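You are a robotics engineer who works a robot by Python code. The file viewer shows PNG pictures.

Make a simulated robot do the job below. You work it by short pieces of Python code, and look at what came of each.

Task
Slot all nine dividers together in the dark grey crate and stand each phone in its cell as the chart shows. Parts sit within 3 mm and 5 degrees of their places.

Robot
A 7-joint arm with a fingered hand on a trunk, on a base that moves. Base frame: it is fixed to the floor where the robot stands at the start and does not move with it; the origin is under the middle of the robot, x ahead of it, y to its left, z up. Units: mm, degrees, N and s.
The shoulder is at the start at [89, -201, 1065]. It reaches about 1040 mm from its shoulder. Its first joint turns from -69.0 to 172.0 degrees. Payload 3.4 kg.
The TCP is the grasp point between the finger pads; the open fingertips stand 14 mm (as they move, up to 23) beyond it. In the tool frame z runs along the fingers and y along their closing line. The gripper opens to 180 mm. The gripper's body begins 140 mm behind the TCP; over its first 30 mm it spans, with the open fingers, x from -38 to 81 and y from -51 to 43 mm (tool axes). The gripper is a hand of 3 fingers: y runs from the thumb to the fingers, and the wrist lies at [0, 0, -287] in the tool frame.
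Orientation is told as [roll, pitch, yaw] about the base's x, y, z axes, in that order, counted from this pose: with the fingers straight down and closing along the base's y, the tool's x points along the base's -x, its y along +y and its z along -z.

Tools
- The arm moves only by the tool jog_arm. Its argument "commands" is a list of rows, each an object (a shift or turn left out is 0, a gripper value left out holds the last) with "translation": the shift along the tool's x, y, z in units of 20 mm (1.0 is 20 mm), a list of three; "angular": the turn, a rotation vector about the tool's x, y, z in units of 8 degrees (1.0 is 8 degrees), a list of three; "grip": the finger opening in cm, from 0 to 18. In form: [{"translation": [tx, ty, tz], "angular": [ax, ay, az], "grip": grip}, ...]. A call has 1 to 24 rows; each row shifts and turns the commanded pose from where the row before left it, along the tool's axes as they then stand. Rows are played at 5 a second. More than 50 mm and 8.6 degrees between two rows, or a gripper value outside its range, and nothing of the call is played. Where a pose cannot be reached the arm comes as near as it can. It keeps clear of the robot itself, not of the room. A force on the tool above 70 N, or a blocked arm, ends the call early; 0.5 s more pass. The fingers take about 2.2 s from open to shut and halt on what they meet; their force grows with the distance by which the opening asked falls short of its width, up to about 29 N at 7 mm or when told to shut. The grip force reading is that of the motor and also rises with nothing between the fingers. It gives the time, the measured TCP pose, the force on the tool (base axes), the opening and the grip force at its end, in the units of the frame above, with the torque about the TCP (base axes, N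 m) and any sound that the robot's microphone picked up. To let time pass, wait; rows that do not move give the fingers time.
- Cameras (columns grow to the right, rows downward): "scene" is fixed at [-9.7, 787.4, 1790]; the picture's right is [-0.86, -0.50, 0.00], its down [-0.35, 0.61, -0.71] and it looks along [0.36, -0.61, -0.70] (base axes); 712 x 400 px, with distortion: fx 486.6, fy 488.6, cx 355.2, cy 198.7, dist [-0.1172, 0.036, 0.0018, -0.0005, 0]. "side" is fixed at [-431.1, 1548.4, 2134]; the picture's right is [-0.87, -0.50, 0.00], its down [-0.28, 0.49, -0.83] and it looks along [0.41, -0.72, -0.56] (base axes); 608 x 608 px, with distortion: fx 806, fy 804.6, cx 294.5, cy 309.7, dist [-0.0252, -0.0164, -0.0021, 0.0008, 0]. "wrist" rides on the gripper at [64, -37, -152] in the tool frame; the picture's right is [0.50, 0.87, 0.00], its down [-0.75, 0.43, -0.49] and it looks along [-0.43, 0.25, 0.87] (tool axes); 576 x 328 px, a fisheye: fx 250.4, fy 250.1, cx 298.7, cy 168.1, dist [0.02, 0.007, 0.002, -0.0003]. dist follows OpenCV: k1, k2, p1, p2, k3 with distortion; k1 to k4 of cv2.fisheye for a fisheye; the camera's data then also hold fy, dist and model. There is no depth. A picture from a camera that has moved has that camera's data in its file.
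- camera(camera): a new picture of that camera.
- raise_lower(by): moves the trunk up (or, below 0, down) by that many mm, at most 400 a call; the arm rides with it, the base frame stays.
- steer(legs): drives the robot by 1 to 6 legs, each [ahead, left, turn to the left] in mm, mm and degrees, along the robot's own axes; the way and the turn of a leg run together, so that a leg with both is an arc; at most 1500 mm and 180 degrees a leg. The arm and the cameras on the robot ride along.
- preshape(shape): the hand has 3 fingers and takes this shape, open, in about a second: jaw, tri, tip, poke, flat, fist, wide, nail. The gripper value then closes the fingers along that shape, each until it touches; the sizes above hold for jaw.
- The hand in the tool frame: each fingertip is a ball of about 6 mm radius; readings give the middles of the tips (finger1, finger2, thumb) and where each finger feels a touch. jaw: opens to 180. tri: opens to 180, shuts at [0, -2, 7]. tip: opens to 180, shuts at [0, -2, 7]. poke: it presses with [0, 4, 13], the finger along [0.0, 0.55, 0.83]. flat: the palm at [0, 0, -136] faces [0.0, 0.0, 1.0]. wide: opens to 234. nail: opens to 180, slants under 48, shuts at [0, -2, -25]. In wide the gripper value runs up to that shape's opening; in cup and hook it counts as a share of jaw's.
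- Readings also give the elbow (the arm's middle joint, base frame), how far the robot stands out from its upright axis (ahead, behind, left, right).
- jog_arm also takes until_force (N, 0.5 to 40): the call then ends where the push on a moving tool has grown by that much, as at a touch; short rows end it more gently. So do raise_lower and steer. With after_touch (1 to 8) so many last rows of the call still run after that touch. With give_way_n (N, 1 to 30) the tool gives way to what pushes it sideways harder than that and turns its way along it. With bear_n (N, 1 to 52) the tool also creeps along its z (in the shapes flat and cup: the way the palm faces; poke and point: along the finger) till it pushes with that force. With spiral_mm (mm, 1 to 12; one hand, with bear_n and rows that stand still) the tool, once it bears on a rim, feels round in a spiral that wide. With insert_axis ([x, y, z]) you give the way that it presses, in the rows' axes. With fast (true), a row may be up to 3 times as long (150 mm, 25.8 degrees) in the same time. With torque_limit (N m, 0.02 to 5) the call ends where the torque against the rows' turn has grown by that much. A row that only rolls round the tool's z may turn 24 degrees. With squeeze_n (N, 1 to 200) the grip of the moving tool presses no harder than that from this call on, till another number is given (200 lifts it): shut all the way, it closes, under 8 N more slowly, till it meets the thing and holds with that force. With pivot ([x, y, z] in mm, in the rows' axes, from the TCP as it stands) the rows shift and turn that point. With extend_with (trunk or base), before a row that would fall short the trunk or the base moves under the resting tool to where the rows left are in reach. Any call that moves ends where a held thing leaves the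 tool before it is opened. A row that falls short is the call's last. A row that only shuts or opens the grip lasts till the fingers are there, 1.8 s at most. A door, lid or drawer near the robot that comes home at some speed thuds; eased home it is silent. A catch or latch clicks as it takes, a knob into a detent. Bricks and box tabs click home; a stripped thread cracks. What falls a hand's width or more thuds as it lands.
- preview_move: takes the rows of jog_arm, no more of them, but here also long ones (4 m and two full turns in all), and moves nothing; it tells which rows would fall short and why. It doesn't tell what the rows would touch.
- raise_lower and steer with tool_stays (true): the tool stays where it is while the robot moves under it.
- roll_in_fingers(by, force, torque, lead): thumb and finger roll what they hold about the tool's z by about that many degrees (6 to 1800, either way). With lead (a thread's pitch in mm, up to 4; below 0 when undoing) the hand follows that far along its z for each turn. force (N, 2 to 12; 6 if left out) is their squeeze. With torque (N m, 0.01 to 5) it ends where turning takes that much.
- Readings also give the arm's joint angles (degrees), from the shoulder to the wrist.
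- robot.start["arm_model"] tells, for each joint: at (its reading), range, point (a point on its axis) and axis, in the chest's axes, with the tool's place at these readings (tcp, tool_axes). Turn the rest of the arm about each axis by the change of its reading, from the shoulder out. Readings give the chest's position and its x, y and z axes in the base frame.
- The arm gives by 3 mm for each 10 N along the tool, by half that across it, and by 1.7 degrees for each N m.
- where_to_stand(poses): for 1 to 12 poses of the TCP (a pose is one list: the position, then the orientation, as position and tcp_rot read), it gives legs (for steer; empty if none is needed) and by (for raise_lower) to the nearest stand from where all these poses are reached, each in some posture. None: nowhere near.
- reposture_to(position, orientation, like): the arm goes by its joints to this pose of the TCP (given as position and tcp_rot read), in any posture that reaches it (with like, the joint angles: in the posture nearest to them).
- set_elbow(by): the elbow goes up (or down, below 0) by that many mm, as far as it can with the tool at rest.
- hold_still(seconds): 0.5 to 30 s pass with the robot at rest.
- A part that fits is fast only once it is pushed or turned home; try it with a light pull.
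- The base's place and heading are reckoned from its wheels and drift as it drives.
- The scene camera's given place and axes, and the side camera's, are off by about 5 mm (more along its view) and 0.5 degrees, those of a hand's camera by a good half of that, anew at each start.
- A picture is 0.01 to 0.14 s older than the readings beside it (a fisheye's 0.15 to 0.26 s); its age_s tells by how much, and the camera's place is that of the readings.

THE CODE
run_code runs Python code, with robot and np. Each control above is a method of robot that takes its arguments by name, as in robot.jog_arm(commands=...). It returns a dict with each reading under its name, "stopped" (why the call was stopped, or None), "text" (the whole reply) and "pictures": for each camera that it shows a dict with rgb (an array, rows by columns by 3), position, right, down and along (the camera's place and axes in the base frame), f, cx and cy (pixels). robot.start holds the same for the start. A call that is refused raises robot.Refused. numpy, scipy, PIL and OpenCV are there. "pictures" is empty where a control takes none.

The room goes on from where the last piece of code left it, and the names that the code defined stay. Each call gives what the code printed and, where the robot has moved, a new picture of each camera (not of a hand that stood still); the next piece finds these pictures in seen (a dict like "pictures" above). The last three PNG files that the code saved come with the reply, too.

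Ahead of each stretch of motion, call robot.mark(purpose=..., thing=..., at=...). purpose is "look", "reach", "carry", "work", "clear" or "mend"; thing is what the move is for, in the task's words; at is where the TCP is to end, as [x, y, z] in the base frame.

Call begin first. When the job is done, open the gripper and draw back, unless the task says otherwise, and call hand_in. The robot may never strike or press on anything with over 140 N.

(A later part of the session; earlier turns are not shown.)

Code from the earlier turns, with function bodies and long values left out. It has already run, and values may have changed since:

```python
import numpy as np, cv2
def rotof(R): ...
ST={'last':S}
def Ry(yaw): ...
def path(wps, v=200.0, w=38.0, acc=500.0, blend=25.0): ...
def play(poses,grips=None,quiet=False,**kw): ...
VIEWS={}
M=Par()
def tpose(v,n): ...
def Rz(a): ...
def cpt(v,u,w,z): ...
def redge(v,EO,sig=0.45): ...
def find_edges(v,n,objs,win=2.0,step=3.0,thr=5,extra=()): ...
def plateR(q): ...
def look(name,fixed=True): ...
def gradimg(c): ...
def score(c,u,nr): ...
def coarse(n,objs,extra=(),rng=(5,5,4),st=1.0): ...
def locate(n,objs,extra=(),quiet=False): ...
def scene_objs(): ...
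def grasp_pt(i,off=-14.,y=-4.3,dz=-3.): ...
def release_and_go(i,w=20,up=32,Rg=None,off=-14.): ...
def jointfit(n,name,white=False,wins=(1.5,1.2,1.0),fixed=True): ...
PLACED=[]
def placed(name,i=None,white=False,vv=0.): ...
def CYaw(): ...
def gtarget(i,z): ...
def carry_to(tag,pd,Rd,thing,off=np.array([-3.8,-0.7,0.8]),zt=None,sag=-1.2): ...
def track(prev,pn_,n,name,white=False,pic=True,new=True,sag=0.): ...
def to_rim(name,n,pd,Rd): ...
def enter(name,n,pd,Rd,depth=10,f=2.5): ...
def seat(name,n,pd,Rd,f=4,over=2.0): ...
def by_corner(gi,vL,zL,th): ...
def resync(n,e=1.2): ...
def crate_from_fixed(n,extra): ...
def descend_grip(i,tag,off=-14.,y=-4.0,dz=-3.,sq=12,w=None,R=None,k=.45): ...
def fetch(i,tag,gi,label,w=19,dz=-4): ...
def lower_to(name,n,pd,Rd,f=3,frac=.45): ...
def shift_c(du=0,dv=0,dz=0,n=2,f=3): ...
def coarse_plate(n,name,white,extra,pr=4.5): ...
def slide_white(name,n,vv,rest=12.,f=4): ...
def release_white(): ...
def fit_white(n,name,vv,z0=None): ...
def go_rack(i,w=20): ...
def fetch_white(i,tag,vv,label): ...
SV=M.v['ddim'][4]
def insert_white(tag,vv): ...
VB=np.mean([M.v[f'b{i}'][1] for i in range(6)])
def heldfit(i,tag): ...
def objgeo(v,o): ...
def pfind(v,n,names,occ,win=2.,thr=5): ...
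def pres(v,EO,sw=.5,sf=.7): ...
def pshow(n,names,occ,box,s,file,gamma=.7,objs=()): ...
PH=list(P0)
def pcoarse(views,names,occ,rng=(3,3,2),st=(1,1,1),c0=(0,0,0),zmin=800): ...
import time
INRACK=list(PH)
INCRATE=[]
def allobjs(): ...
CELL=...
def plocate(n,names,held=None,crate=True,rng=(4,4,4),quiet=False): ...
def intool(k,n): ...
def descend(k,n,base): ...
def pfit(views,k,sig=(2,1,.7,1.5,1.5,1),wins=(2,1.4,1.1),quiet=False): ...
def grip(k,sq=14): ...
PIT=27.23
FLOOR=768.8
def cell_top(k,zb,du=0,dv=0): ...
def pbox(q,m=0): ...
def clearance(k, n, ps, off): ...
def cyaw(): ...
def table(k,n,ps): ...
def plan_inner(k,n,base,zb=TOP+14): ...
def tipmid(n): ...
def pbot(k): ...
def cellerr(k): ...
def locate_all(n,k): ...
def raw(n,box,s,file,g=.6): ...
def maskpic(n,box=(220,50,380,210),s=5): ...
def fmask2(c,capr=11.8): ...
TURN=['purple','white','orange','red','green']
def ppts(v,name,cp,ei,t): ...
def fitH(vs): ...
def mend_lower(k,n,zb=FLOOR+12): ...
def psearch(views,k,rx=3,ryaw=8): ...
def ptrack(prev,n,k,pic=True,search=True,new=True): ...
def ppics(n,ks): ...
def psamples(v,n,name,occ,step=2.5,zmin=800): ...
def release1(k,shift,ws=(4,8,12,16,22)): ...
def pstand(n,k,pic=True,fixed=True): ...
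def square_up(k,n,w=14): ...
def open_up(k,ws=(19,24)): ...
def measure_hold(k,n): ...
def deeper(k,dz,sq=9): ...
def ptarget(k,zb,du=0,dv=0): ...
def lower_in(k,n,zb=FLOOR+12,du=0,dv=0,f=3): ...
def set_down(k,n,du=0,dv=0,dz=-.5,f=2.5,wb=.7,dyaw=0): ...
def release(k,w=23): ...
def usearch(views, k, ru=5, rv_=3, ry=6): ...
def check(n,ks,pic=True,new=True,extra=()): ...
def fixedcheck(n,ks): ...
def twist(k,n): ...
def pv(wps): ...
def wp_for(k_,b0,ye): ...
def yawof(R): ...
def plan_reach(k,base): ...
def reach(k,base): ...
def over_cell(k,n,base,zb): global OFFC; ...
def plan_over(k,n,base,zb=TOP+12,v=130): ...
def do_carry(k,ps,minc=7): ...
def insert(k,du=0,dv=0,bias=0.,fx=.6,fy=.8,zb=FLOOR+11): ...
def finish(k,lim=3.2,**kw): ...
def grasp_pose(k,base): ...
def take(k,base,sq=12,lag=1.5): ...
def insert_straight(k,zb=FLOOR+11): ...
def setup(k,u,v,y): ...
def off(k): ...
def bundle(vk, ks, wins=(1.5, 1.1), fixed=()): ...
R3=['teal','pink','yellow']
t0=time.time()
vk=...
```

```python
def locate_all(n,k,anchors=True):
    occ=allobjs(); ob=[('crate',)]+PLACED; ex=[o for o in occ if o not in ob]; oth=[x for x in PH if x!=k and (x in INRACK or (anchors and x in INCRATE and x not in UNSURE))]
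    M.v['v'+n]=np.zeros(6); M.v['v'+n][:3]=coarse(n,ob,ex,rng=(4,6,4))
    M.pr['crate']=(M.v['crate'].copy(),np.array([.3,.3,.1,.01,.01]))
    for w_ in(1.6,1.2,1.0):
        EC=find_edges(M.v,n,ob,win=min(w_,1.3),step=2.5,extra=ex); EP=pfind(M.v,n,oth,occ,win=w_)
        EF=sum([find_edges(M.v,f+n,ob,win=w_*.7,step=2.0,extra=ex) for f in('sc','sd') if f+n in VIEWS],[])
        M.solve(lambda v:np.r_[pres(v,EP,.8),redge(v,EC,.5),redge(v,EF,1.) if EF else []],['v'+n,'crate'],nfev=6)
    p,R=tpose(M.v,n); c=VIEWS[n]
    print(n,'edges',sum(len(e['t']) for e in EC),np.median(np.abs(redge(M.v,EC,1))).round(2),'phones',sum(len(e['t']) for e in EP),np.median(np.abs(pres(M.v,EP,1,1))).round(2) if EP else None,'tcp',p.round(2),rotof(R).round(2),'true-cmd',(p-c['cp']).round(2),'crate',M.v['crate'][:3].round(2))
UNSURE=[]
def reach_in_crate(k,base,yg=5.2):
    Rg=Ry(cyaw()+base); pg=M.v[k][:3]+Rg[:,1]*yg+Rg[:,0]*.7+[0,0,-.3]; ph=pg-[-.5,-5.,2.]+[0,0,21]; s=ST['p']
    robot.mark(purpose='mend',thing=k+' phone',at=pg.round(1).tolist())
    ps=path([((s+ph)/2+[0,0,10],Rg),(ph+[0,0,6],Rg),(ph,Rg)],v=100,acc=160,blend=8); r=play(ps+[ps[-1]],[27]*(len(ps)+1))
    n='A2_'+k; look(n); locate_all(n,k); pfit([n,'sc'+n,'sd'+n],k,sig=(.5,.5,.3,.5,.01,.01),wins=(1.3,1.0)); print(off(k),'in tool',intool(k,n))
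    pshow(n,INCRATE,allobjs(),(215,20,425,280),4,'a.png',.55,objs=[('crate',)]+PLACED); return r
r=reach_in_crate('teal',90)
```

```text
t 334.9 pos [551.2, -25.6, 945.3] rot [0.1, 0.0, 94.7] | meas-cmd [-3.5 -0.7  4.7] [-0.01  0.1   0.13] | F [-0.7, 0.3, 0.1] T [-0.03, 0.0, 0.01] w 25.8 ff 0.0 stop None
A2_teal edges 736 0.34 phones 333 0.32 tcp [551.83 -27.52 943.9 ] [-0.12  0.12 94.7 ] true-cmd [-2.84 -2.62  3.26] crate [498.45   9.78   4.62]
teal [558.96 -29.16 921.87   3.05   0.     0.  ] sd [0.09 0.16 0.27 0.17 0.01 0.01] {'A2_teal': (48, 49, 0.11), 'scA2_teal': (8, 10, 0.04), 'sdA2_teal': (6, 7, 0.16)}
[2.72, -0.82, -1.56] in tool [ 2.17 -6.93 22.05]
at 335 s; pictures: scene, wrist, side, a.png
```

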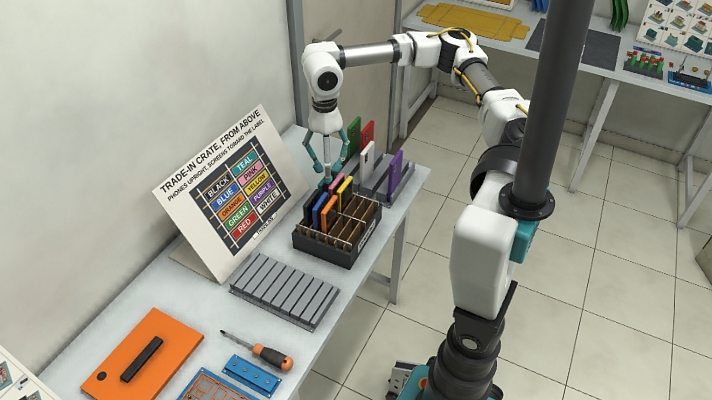

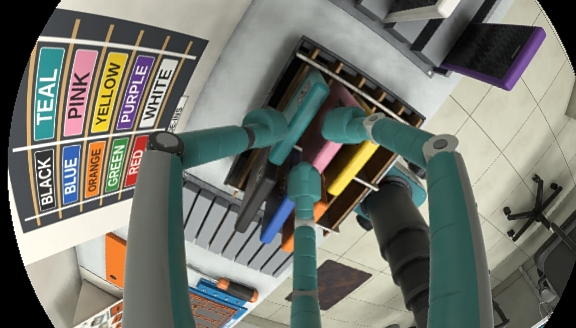

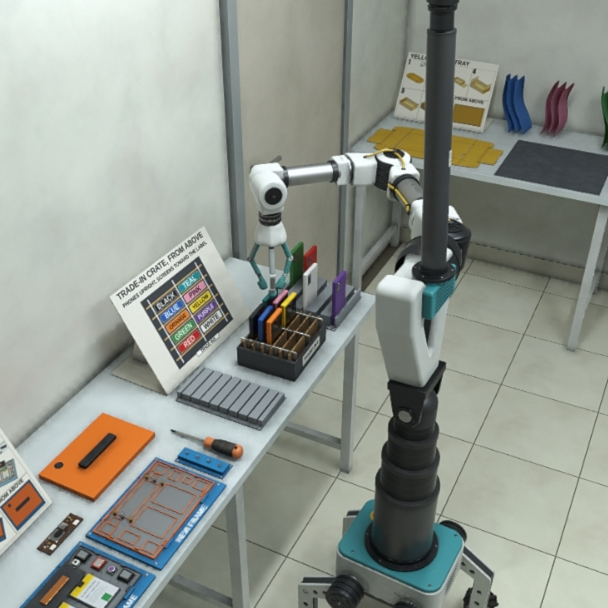

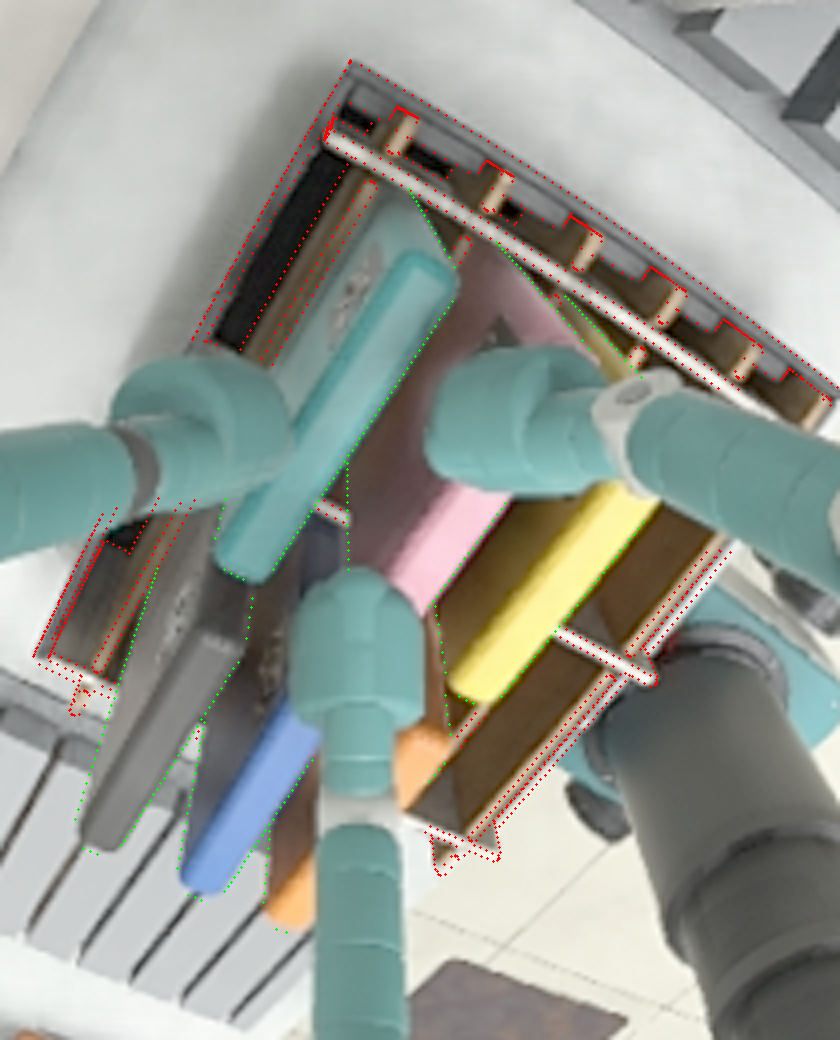

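```python
def locate_all(n,k,anchors=True,starts=None):
    occ=allobjs(); ob=[('crate',)]+PLACED; ex=[o for o in occ if o not in ob]; oth=[x for x in PH if x!=k and (x in INRACK or (anchors and x in INCRATE and x not in UNSURE))]
    M.v['v'+n]=np.zeros(6); c0=coarse(n,ob,ex,rng=(4,6,4)); res=[]
    for s0 in [c0,np.array([.8,-3.2,0])]+(starts or []):
        M.v['v'+n]=np.r_[s0,0,0,0.]; M.pr['v'+n]=(np.array([.5,-3.,0,0,0,0]),np.array([1.5,1.5,1.5,.3,.3,.3]))
        for w_ in(2.2,1.6,1.2,1.0):
            EC=find_edges(M.v,n,ob,win=min(w_,1.5),step=3,extra=ex); EP=pfind(M.v,n,oth,occ,win=w_)
            M.solve(lambda v:np.r_[pres(v,EP,.5),redge(v,EC,.5)],['v'+n],nfev=5)
        e=np.r_[pres(M.v,EP,1,1),redge(M.v,EC,1)]; res.append((np.exp(-(e/.35)**2).sum(),tuple(M.v['v'+n]),np.median(np.abs(e)),len(e)))
    b=max(res); M.v['v'+n]=np.array(b[1]); p,R=tpose(M.v,n); c=VIEWS[n]
    print(n,'scores',[round(x[0]) for x in res],'n',b[3],'med',round(b[2],2),'tcp',p.round(2),rotof(R).round(2),'true-cmd',(p-c['cp']).round(2),'true-meas',(p-c['mp']).round(2))
M.v['crate'][:3]=[498.49,9.98,4.57]; setup('teal',3.06,-.62,-1.45)
n_='A2_teal'; locate_all(n_,'teal',starts=[np.array([1.5,-4,0]),np.array([0,-4.5,1.]),np.array([2,-2.5,1.])]); pfit([n_],'teal',sig=(.5,.5,.3,.5,.01,.01),wins=(1.3,1.0)); print(off('teal'),intool('teal',n_))
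pshow(n_,INCRATE,allobjs(),(215,20,425,280),4,'a.png',.55,objs=[('crate',)]+PLACED)
```

```text
A2_teal scores [580, 579, 477, 367, 577] n 960 med 0.21 tcp [552.6  -27.78 945.28] [ 0.26 -0.1  94.73] true-cmd [-2.07 -2.87  4.64] true-meas [ 1.4  -2.18 -0.02]
teal [559.4  -29.16 922.58   3.1   -0.     0.  ] sd [0.09 0.17 0.28 0.18 0.01 0.01] {'A2_teal': (47, 47, 0.11)}
[3.14, -1.0, -1.47] [ 1.98 -6.76 22.66]
at 335 s; pictures: a.png
```

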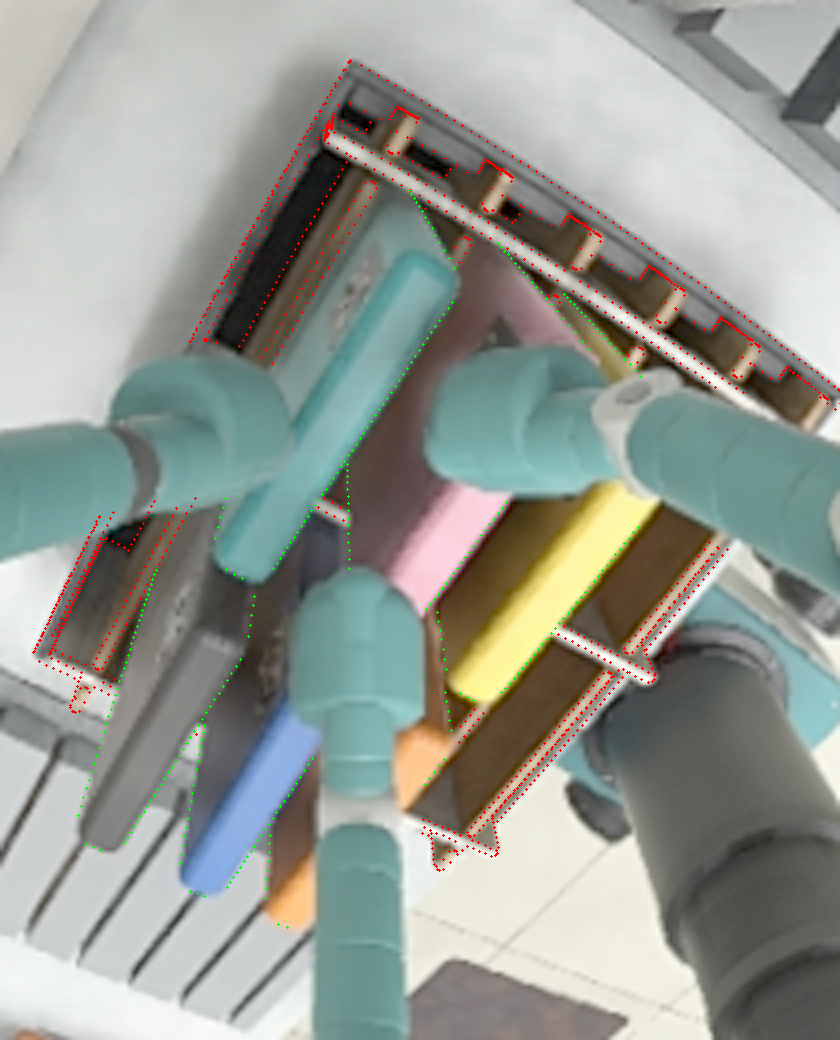

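```python
def take_in_crate(k,n,yg=5.6,lag=1.3,sq=12):
    it=intool(k,n); d=np.array([it[0]+.5,it[1]+yg,it[2]-lag+.2]); d[:2]=np.where(np.abs(d[:2])<.7,0,np.sign(d[:2])*np.maximum(np.abs(d[:2])-.5,0)); Rn=ST['R']; pn=ST['p']+Rn@d
    mid=pn.copy(); mid[2]=ST['p'][2]-6
    robot.mark(purpose='mend',thing=k+' phone',at=pn.round(1).tolist())
    r=play(path([(mid,Rn),(pn,Rn)],v=22,acc=100,blend=2),until_force=2.5)
    if r['stopped']: return r
    r=play([(pn,Rn)]*3,[0]*3,squeeze_n=sq)
    for i in range(3):
        t=np.array(r['fingertips'])
        if t[0,0]-t[1,0]<13 and (t[0,1]+t[1,1])/2-t[2,1]<22.3: break
        r=play([(pn,Rn)]*2,[0]*2,quiet=True)
    print(r['fingertips'],r.get('touch')); INCRATE.remove(k); n='H2_'+k
    look(n); locate_all(n,k); q=M.v[k].copy(); psearch([n],k,rx=3,ryaw=6); M.v[k][5]+=np.degrees(((M.v[k][:3]-q[:3])@plateR(q))[0]/150)
    pfit([n],k,sig=(1.5,1,.4,2,.3,.5),wins=(1.5,1.2,1.0)); print('in tool',intool(k,n),*cellerr(k)); ppics(n,[k]); return r
r=take_in_crate('teal','A2_teal')
```

```text
t 336.7 pos [553.0, -27.6, 921.9] rot [0.1, 0.0, 94.7] | meas-cmd [-2.5 -0.8  2.8] [-0.01  0.1   0.13] | F [-0.3, 0.3, -0.4] T [0.03, -0.02, -0.01] w 25.8 ff 0.1 stop None
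t 338.2 pos [553.0, -27.7, 921.4] rot [0.1, 0.0, 94.7] | meas-cmd [-2.5 -0.9  2.3] [-0.01  0.1   0.13] | F [-0.2, -0.4, -0.2] T [-0.01, 0.01, 0.01] w 12.5 ff 11.9 stop None
[[2.8, 6.1, 7.2], [-6.6, 4.7, 6.0], [0.6, -15.6, 6.6]] [[1.8, 3.5, 7.3], [-4.6, 2.0, 6.1], [0.2, -11.7, 7.3]]
H2_teal scores [530, 531] n 956 med 0.24 tcp [554.18 -30.09 922.5 ] [ 0.15  0.03 94.7 ] true-cmd [-1.31 -3.26  3.43] true-meas [ 1.18 -2.39  1.1 ]
top search [0.6 1.  0.  1.  0.  0. ]
teal [559.9  -28.64 922.58   3.8    0.11   0.32] sd [0.13 0.23 0.34 0.2  0.23 0.3 ] {'H2_teal': (39, 40, 0.16)}
in tool [-0.98 -5.82 -0.09] [  2.81  -0.21 768.58] [  3.68  -0.51 922.58] -0.77
at 338 s; pictures: scene, wrist, side, a.png, b.png
```

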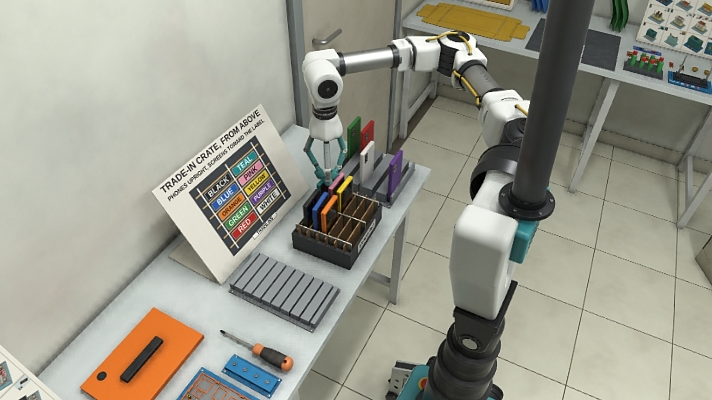

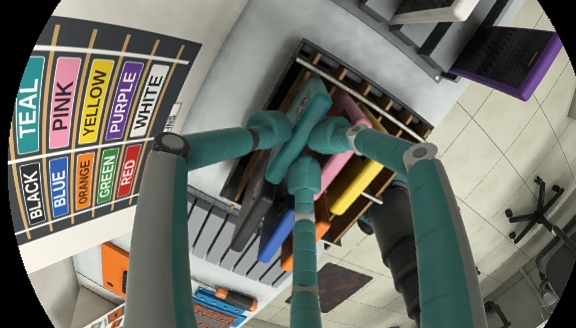

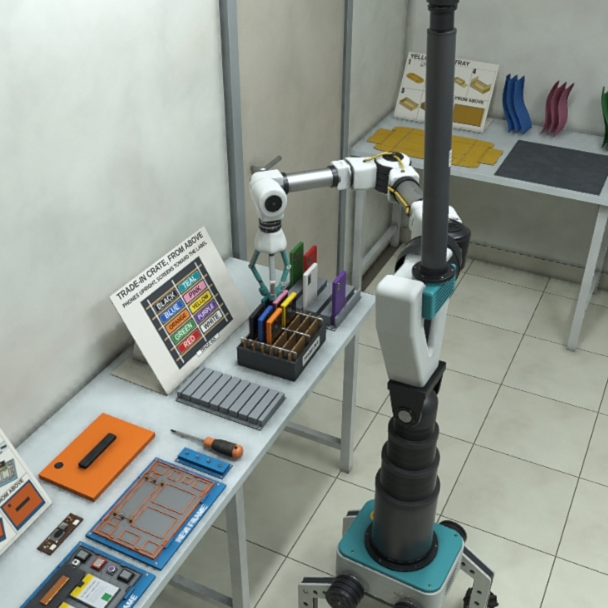

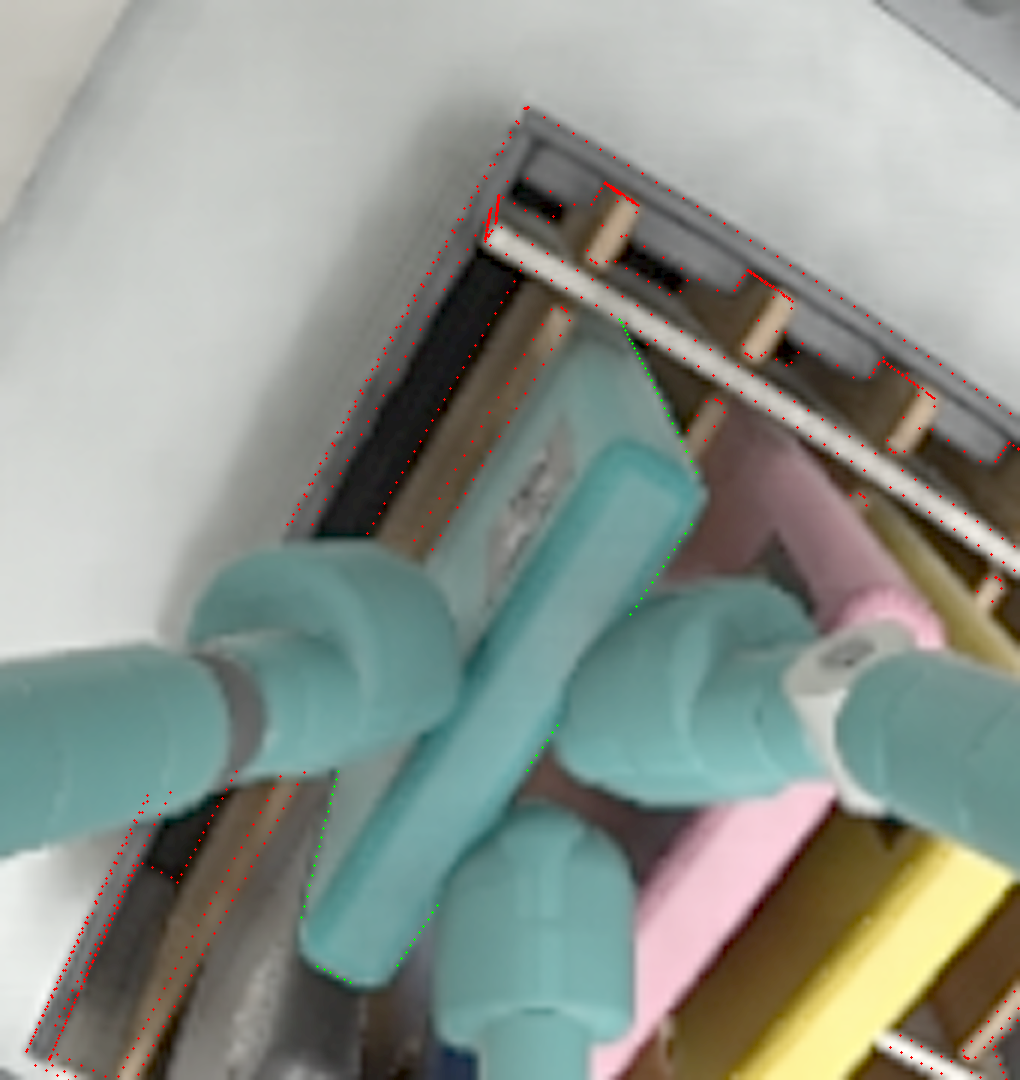

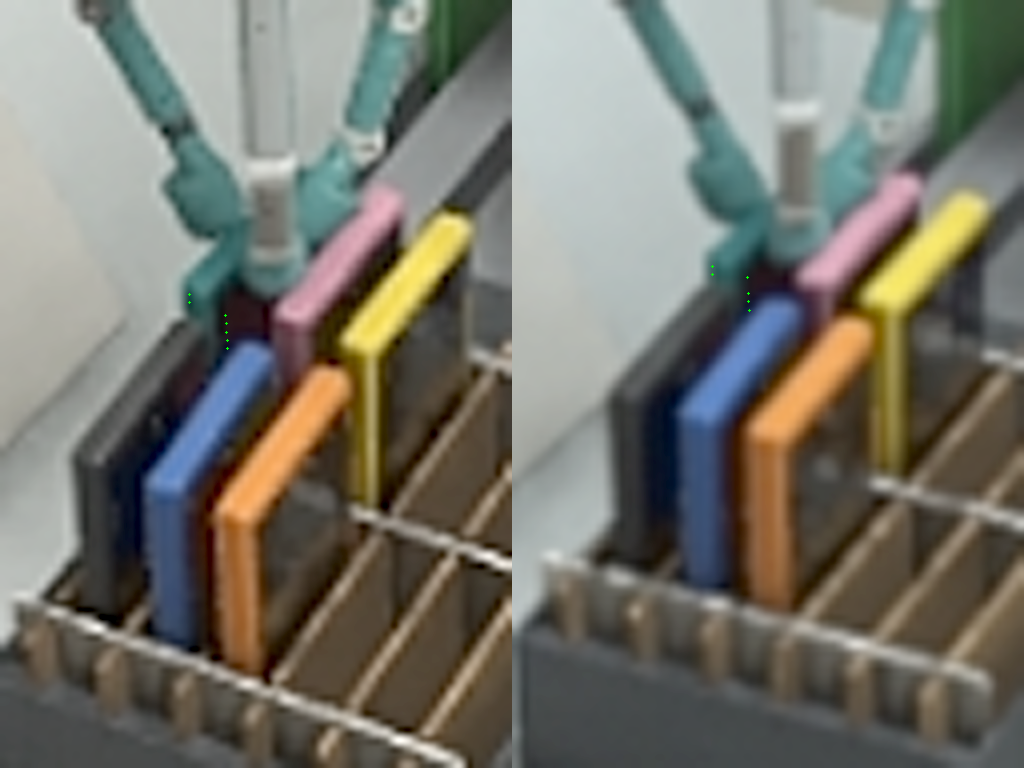

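```python
p_=ST['p'].copy(); R_=ST['R']; pn_=p_+Rz(cyaw())@[-3.0,.5,6.5]
robot.mark(purpose='mend',thing='teal phone',at=pn_.round(1).tolist())
ps=path([(p_+[0,0,4.5],R_),(pn_,R_)],v=10,acc=30,blend=1); r=play([(p_,R_)]+ps+[ps[-1]]*2); print(r['fingertips'],r.get('touch'))
ptrack('H2_teal','E_teal','teal',search=True)
```

```text
t 340.4 pos [550.4, -27.9, 929.4] rot [0.1, 0.0, 94.7] | meas-cmd [-2.1 -1.3  3.8] [-0.01  0.1   0.13] | F [-0.6, 0.0, -2.7] T [0.02, -0.02, 0.08] w 12.9 ff 12.2 stop None
[[3.5, 5.2, 6.2], [-7.5, 4.3, 4.2], [0.2, -16.1, 6.8]] [[1.7, 1.5, 6.8], [-4.8, 1.7, 5.7], [-0.2, -11.7, 7.3]]
E_teal scores [554, 554] n 948 med 0.22 tcp [551.54 -30.03 928.53] [ 0.21 -0.01 94.71] true-cmd [-0.91 -3.46  2.95] true-meas [ 1.14 -2.13 -0.87]
top search [ 0.6  1.   0.  -4.   0.   0. ]
teal [558.12 -27.65 928.52   0.55   0.25   0.62] sd [0.16 0.33 0.49 0.19 0.23 0.12] {'E_teal': (40, 49, 0.24), 'scE_teal': (7, 8, 0.07), 'sdE_teal': (7, 8, 0.13)}
change in hand [ 0.4   0.89 -0.08 -3.27  0.1   0.23] in tool [-1.83 -6.75 -0.01] | cell error bottom, top, yaw [  0.36   1.4  774.53] [  1.98   0.61 928.52] -4.02
at 340 s; pictures: scene, wrist, side, a.png, b.png
```

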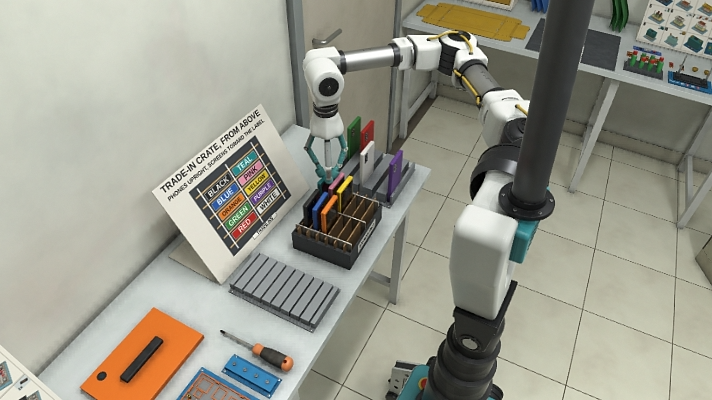

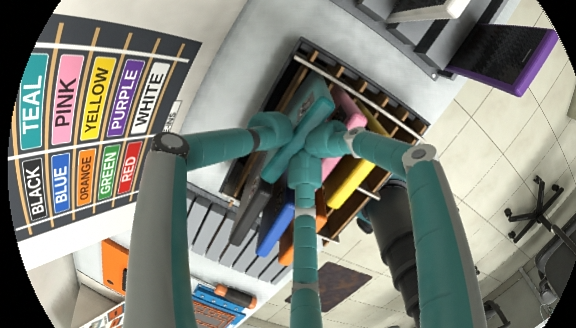

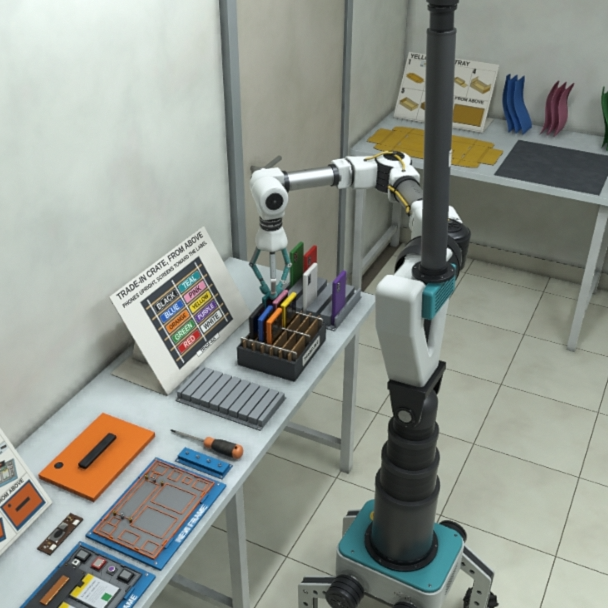

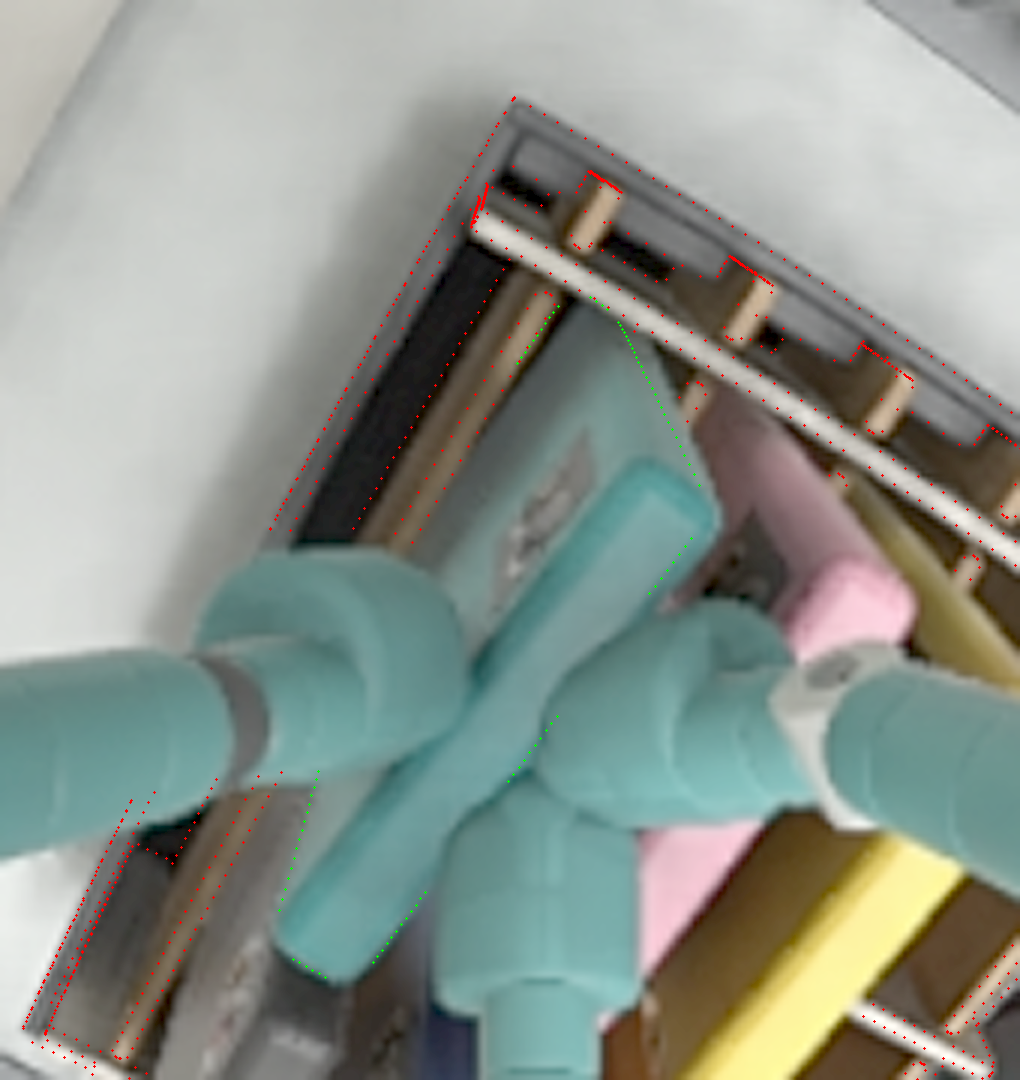

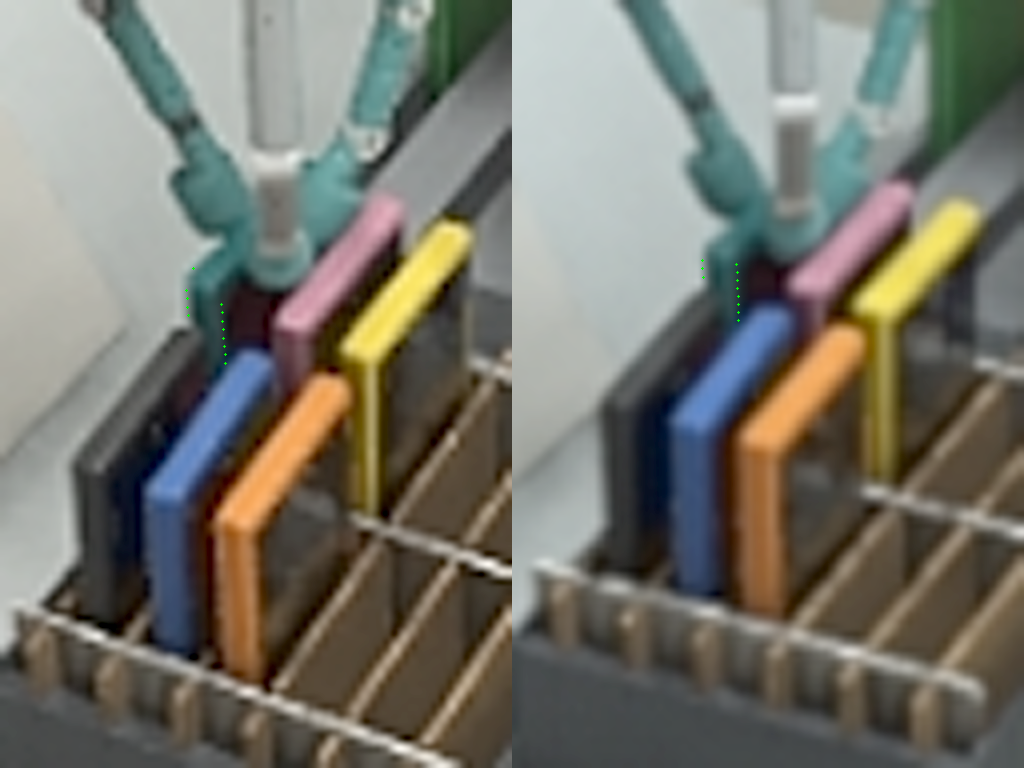

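```python
def multifit(vs,k,starts,sig=(1.5,1.5,.7,2,.7,.7)):
    q0=M.v[k].copy(); res=[]
    for d in starts:
        M.v[k]=q0+np.array(d,float); pfit(vs,k,sig=sig,wins=(2,1.5,1.1),quiet=True)
        E=pfind(M.v,vs[0],[k],allobjs(),win=1.0); c=VIEWS[vs[0]]; ei,ts,X,u,nr,cam=psamples(M.v,vs[0],k,allobjs())
        res.append((round(score(c,u,nr),3),tuple(M.v[k]))); print(res[-1][0],M.v[k].round(2),*cellerr(k))
    M.v[k]=np.array(max(res)[1])
vs_=['E_teal','scE_teal','sdE_teal']
multifit(vs_,'teal',[[0,0,0,0,0,0],[-1,0,0,-2.5,0,0],[-1.2,0,0,-3,0,.5],[-1,0,0,-4,0,0],[-1,0,0,-2.5,1,.3],[-1,0,0,-2.5,-1,.3]]); print(intool('teal','E_teal'),twist('teal','E_teal')); ppics('E_teal',['teal'])
```

```text
1.305 [558.07 -27.61 928.45   0.58   0.23   0.66] [  0.2    1.41 774.46] [  1.94   0.66 928.45] -3.99
1.453 [557.46 -27.95 929.3   -1.46  -0.55   1.24] [ -2.17  -0.75 775.34] [  1.3    0.37 929.3 ] -6.03
1.452 [557.47 -27.94 929.31  -1.45  -0.55   1.28] [ -2.26  -0.73 775.36] [  1.31   0.37 929.31] -6.02
1.451 [557.46 -27.94 929.3   -1.46  -0.54   1.27] [ -2.25  -0.71 775.34] [  1.3    0.37 929.3 ] -6.03
1.265 [557.35 -28.52 928.94  -1.86   1.45   1.23] [ -1.7    4.06 775.02] [  1.15  -0.19 928.94] -6.43
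1.436 [557.47 -27.74 929.23  -1.39  -0.83   1.27] [ -2.3   -1.3  775.28] [  1.33   0.57 929.23] -5.96
[-1.59 -6.07 -0.8 ] -6.17292006277755
at 340 s; pictures: a.png, b.png
```

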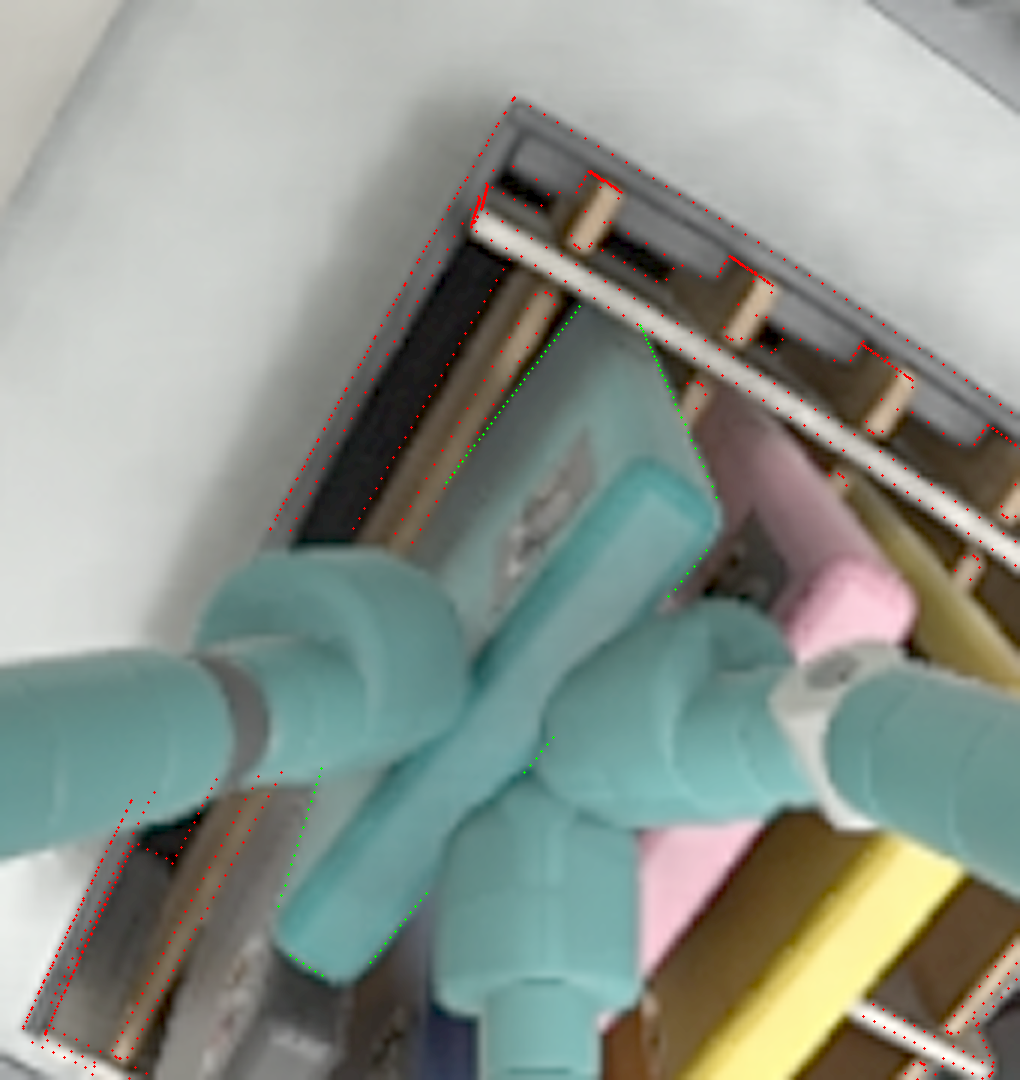

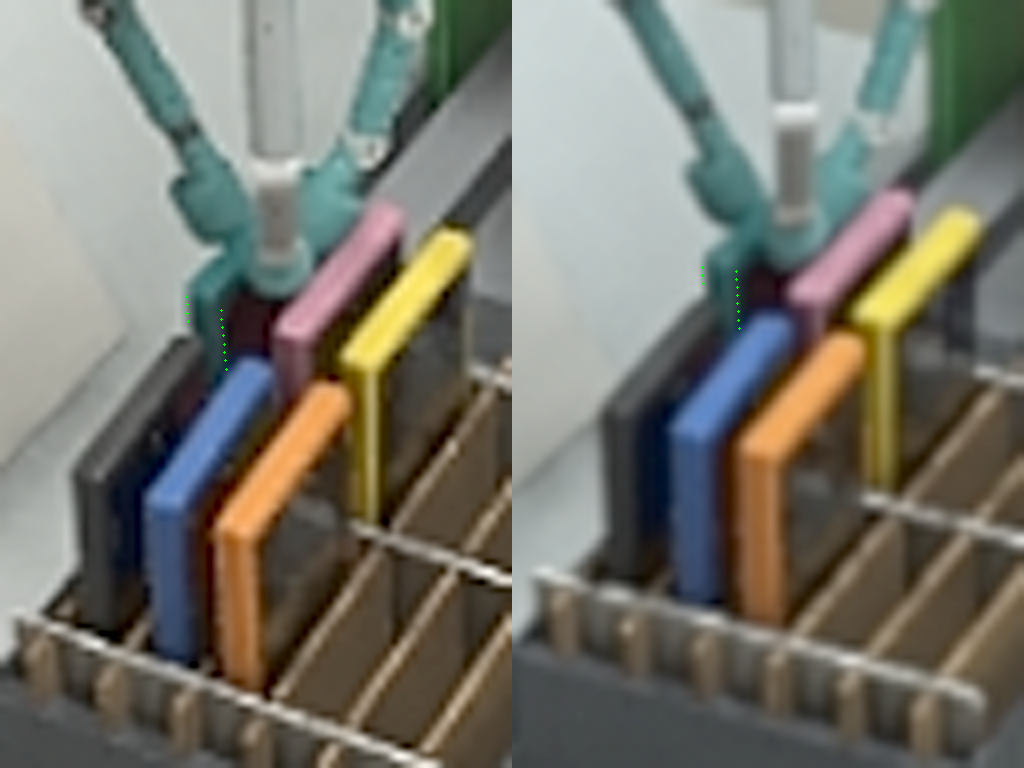

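```python
r=set_down('teal','E_teal',du=-1.2,dv=-.6,dz=.3,wb=1.,dyaw=3.3)
```

```text
shift [1.  0.2] down 6.2
t 342.6 pos [551.5, -27.8, 922.9] rot [0.2, 0.2, 98.0] | meas-cmd [-2.  -1.1  3.6] [-0.23  0.17  0.13] | F [-0.9, 0.5, -1.2] T [0.02, 0.02, -0.01] w 13.4 ff 12.1 stop None
F_teal scores [512, 513] n 939 med 0.25 tcp [552.04 -30.66 922.45] [ 0.14  0.21 97.88] true-cmd [-1.5  -3.98  3.12] true-meas [ 0.54 -2.86 -0.45]
teal [558.54 -28.1  923.33   2.12  -0.99   1.59] sd [0.17 0.27 0.45 0.19 0.25 0.13] {'F_teal': (39, 43, 0.12), 'scF_teal': (5, 6, 0.07), 'sdF_teal': (3, 4, 0.03)}
change in hand [ 0.36  0.1   0.1   0.42 -0.23  0.44] in tool [-1.64 -6.78 -0.9 ] | cell error bottom, top, yaw [ -2.02  -2.36 769.41] [  2.36   0.12 923.33] -2.45
at 343 s; pictures: scene, wrist, side, a.png, b.png
```

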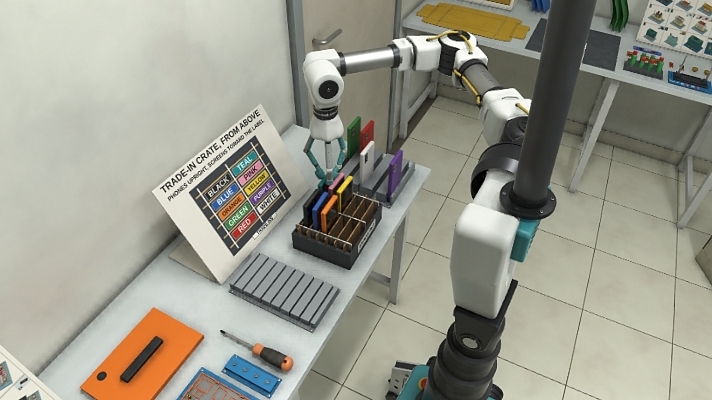

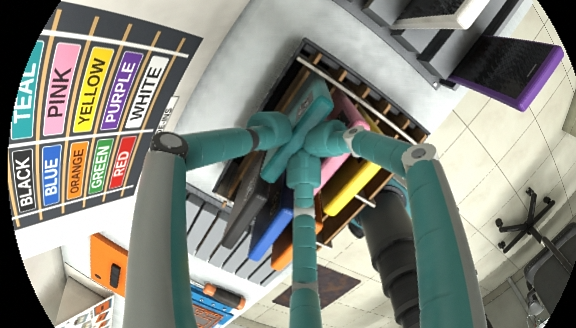

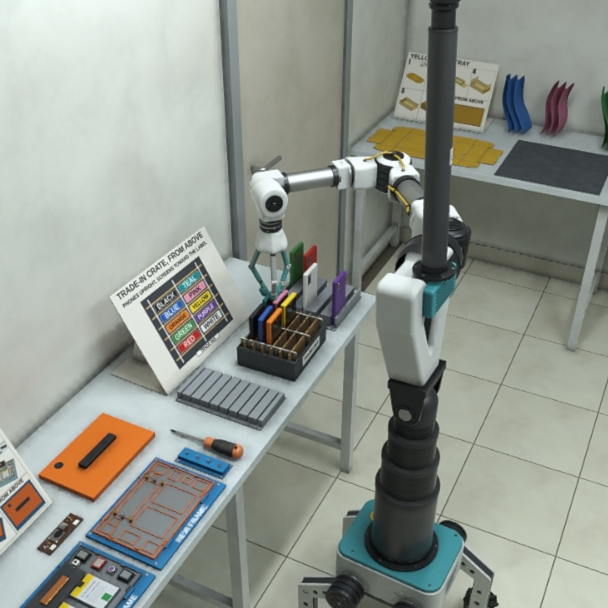

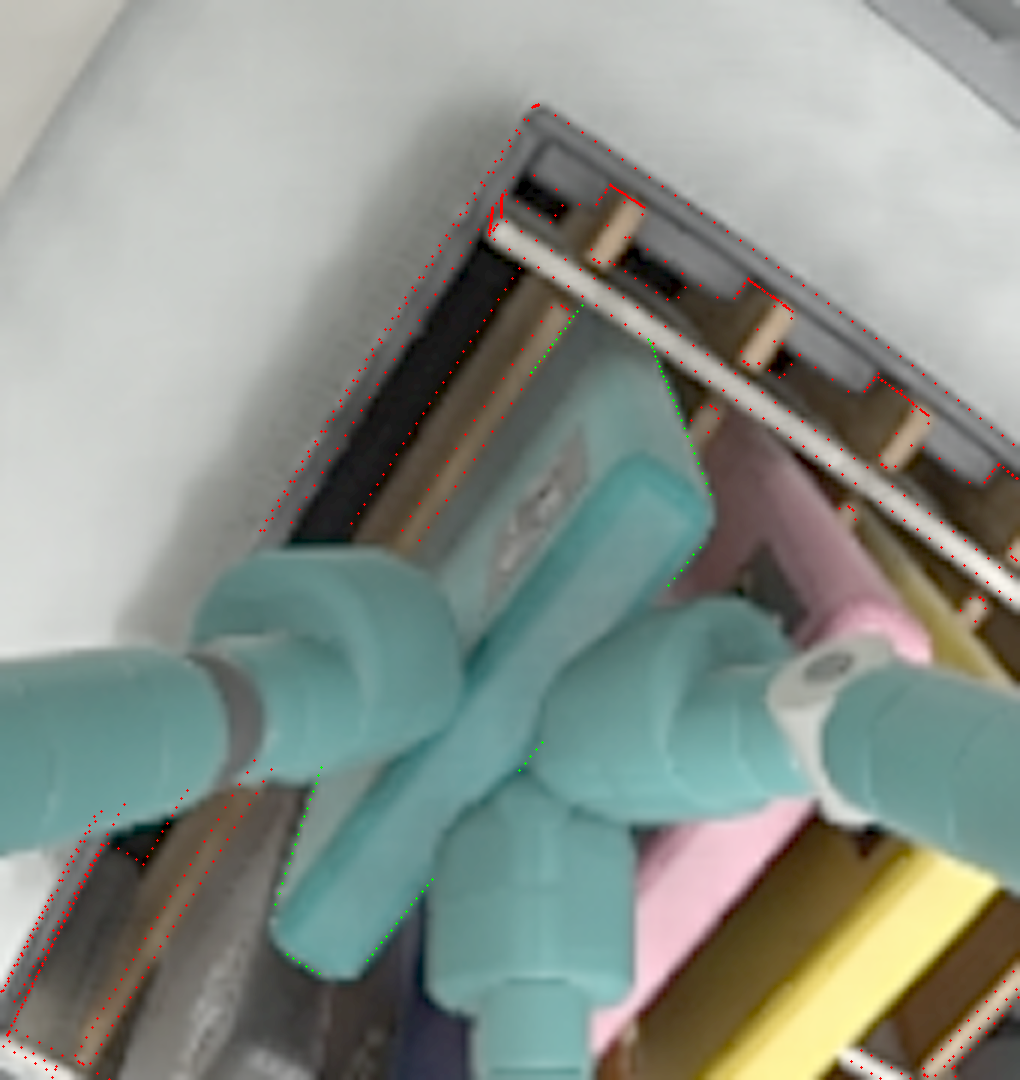

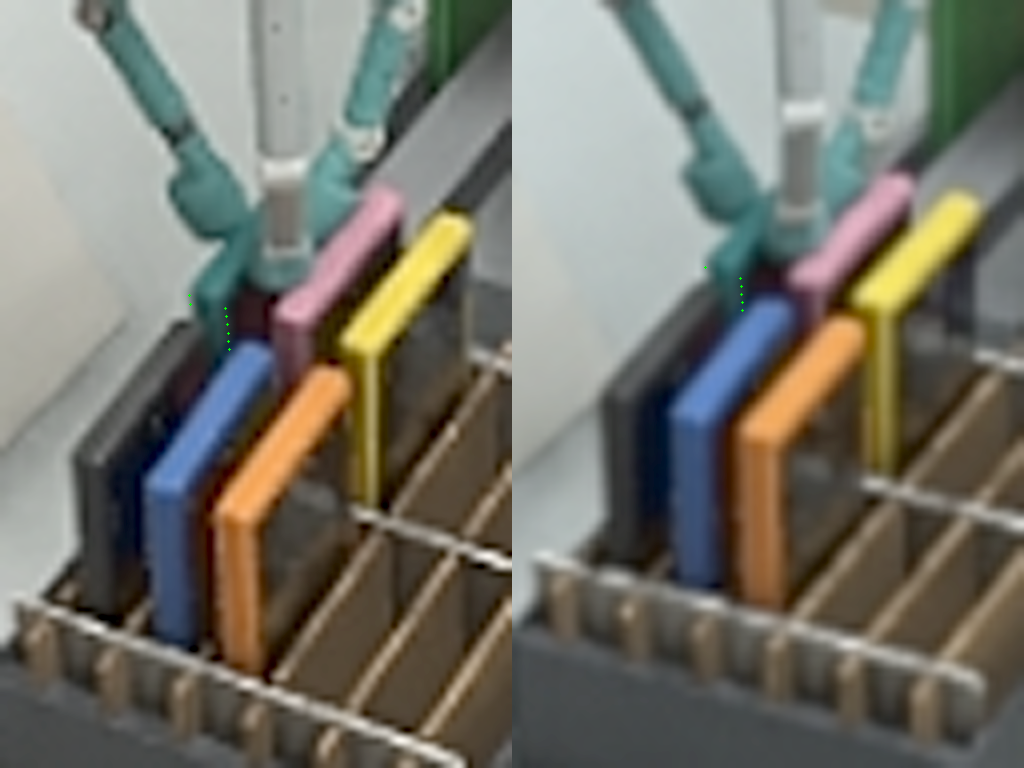

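```python
def check(n,k,pic=True,new=True):
    if new: look(n)
    UNSURE[:]=[k]; q=M.v[k].copy(); b=pbot(k); M.v[k]=np.r_[b[:2]*.75+q[:2]*.25,922.5,q[3],0,0]
    locate_all(n,k); UNSURE[:]=[]; vs=[n,'sc'+n,'sd'+n]; q0=M.v[k].copy(); res=[]
    for du in(-2,0,2):
        for dy in(-3.5,-1.5,0,1.5,3.5):
            M.v[k]=q0+[du,0,0,dy,0,0]; pfit(vs,k,sig=(3,2,.4,3,.02,.02),wins=(1.8,1.2),quiet=True)
            E=sum([pfind(M.v,x,[k],allobjs(),win=1.) for x in vs],[]); e=pres(M.v,E,1,1); w=np.concatenate([np.full(len(x['t']),.4 if 'fixed' in VIEWS[x['n']] else 1) for x in E])
            tot=sum(x['tot']*(.4 if 'fixed' in VIEWS[x['n']] else 1) for x in E); res.append((round((w*np.exp(-(e/.4)**2)).sum()/tot,3),tuple(M.v[k]),off(k)))
    res.sort(key=lambda x:-x[0]); M.v[k]=np.array(res[0][1]); M.v[k][4:]=0
    print(k,'stands off by',res[0][2],'score',res[0][0],'| others',[(x[0],x[2]) for x in res[1:] if np.abs(np.array(x[2])-res[0][2]).max()>.6][:2])
    if pic: pshow(n,INCRATE,allobjs(),(215,20,425,260),5,'a.png',.55,objs=[('crate',)]+PLACED)
r=release('teal'); check('R2_teal','teal')
```

```text
t 345.8 pos [550.2, -27.5, 947.7] rot [0.2, 0.2, 98.0] | meas-cmd [-3.3 -0.8  2.4] [-0.23  0.17  0.13] | F [0.0, -0.4, 0.5] T [-0.01, -0.01, 0.0] w 23.2 ff 0.0 stop None
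[[15.4, 10.4, 7.2], [-15.0, 9.4, 7.2], [0.2, -17.3, 6.4]] None
R2_teal scores [544, 544] n 915 med 0.23 tcp [551.22 -30.21 947.21] [ 0.21  0.09 97.85] true-cmd [-2.31 -3.53  1.88] true-meas [ 1.02 -2.71 -0.49]
teal stands off by [0.89, -2.74, 1.24] score 0.783 | others [(np.float64(0.351), [-0.24, -2.12, -0.56]), (np.float64(0.344), [-0.39, -2.08, -0.86])]
at 346 s; pictures: scene, wrist, side, a.png
```

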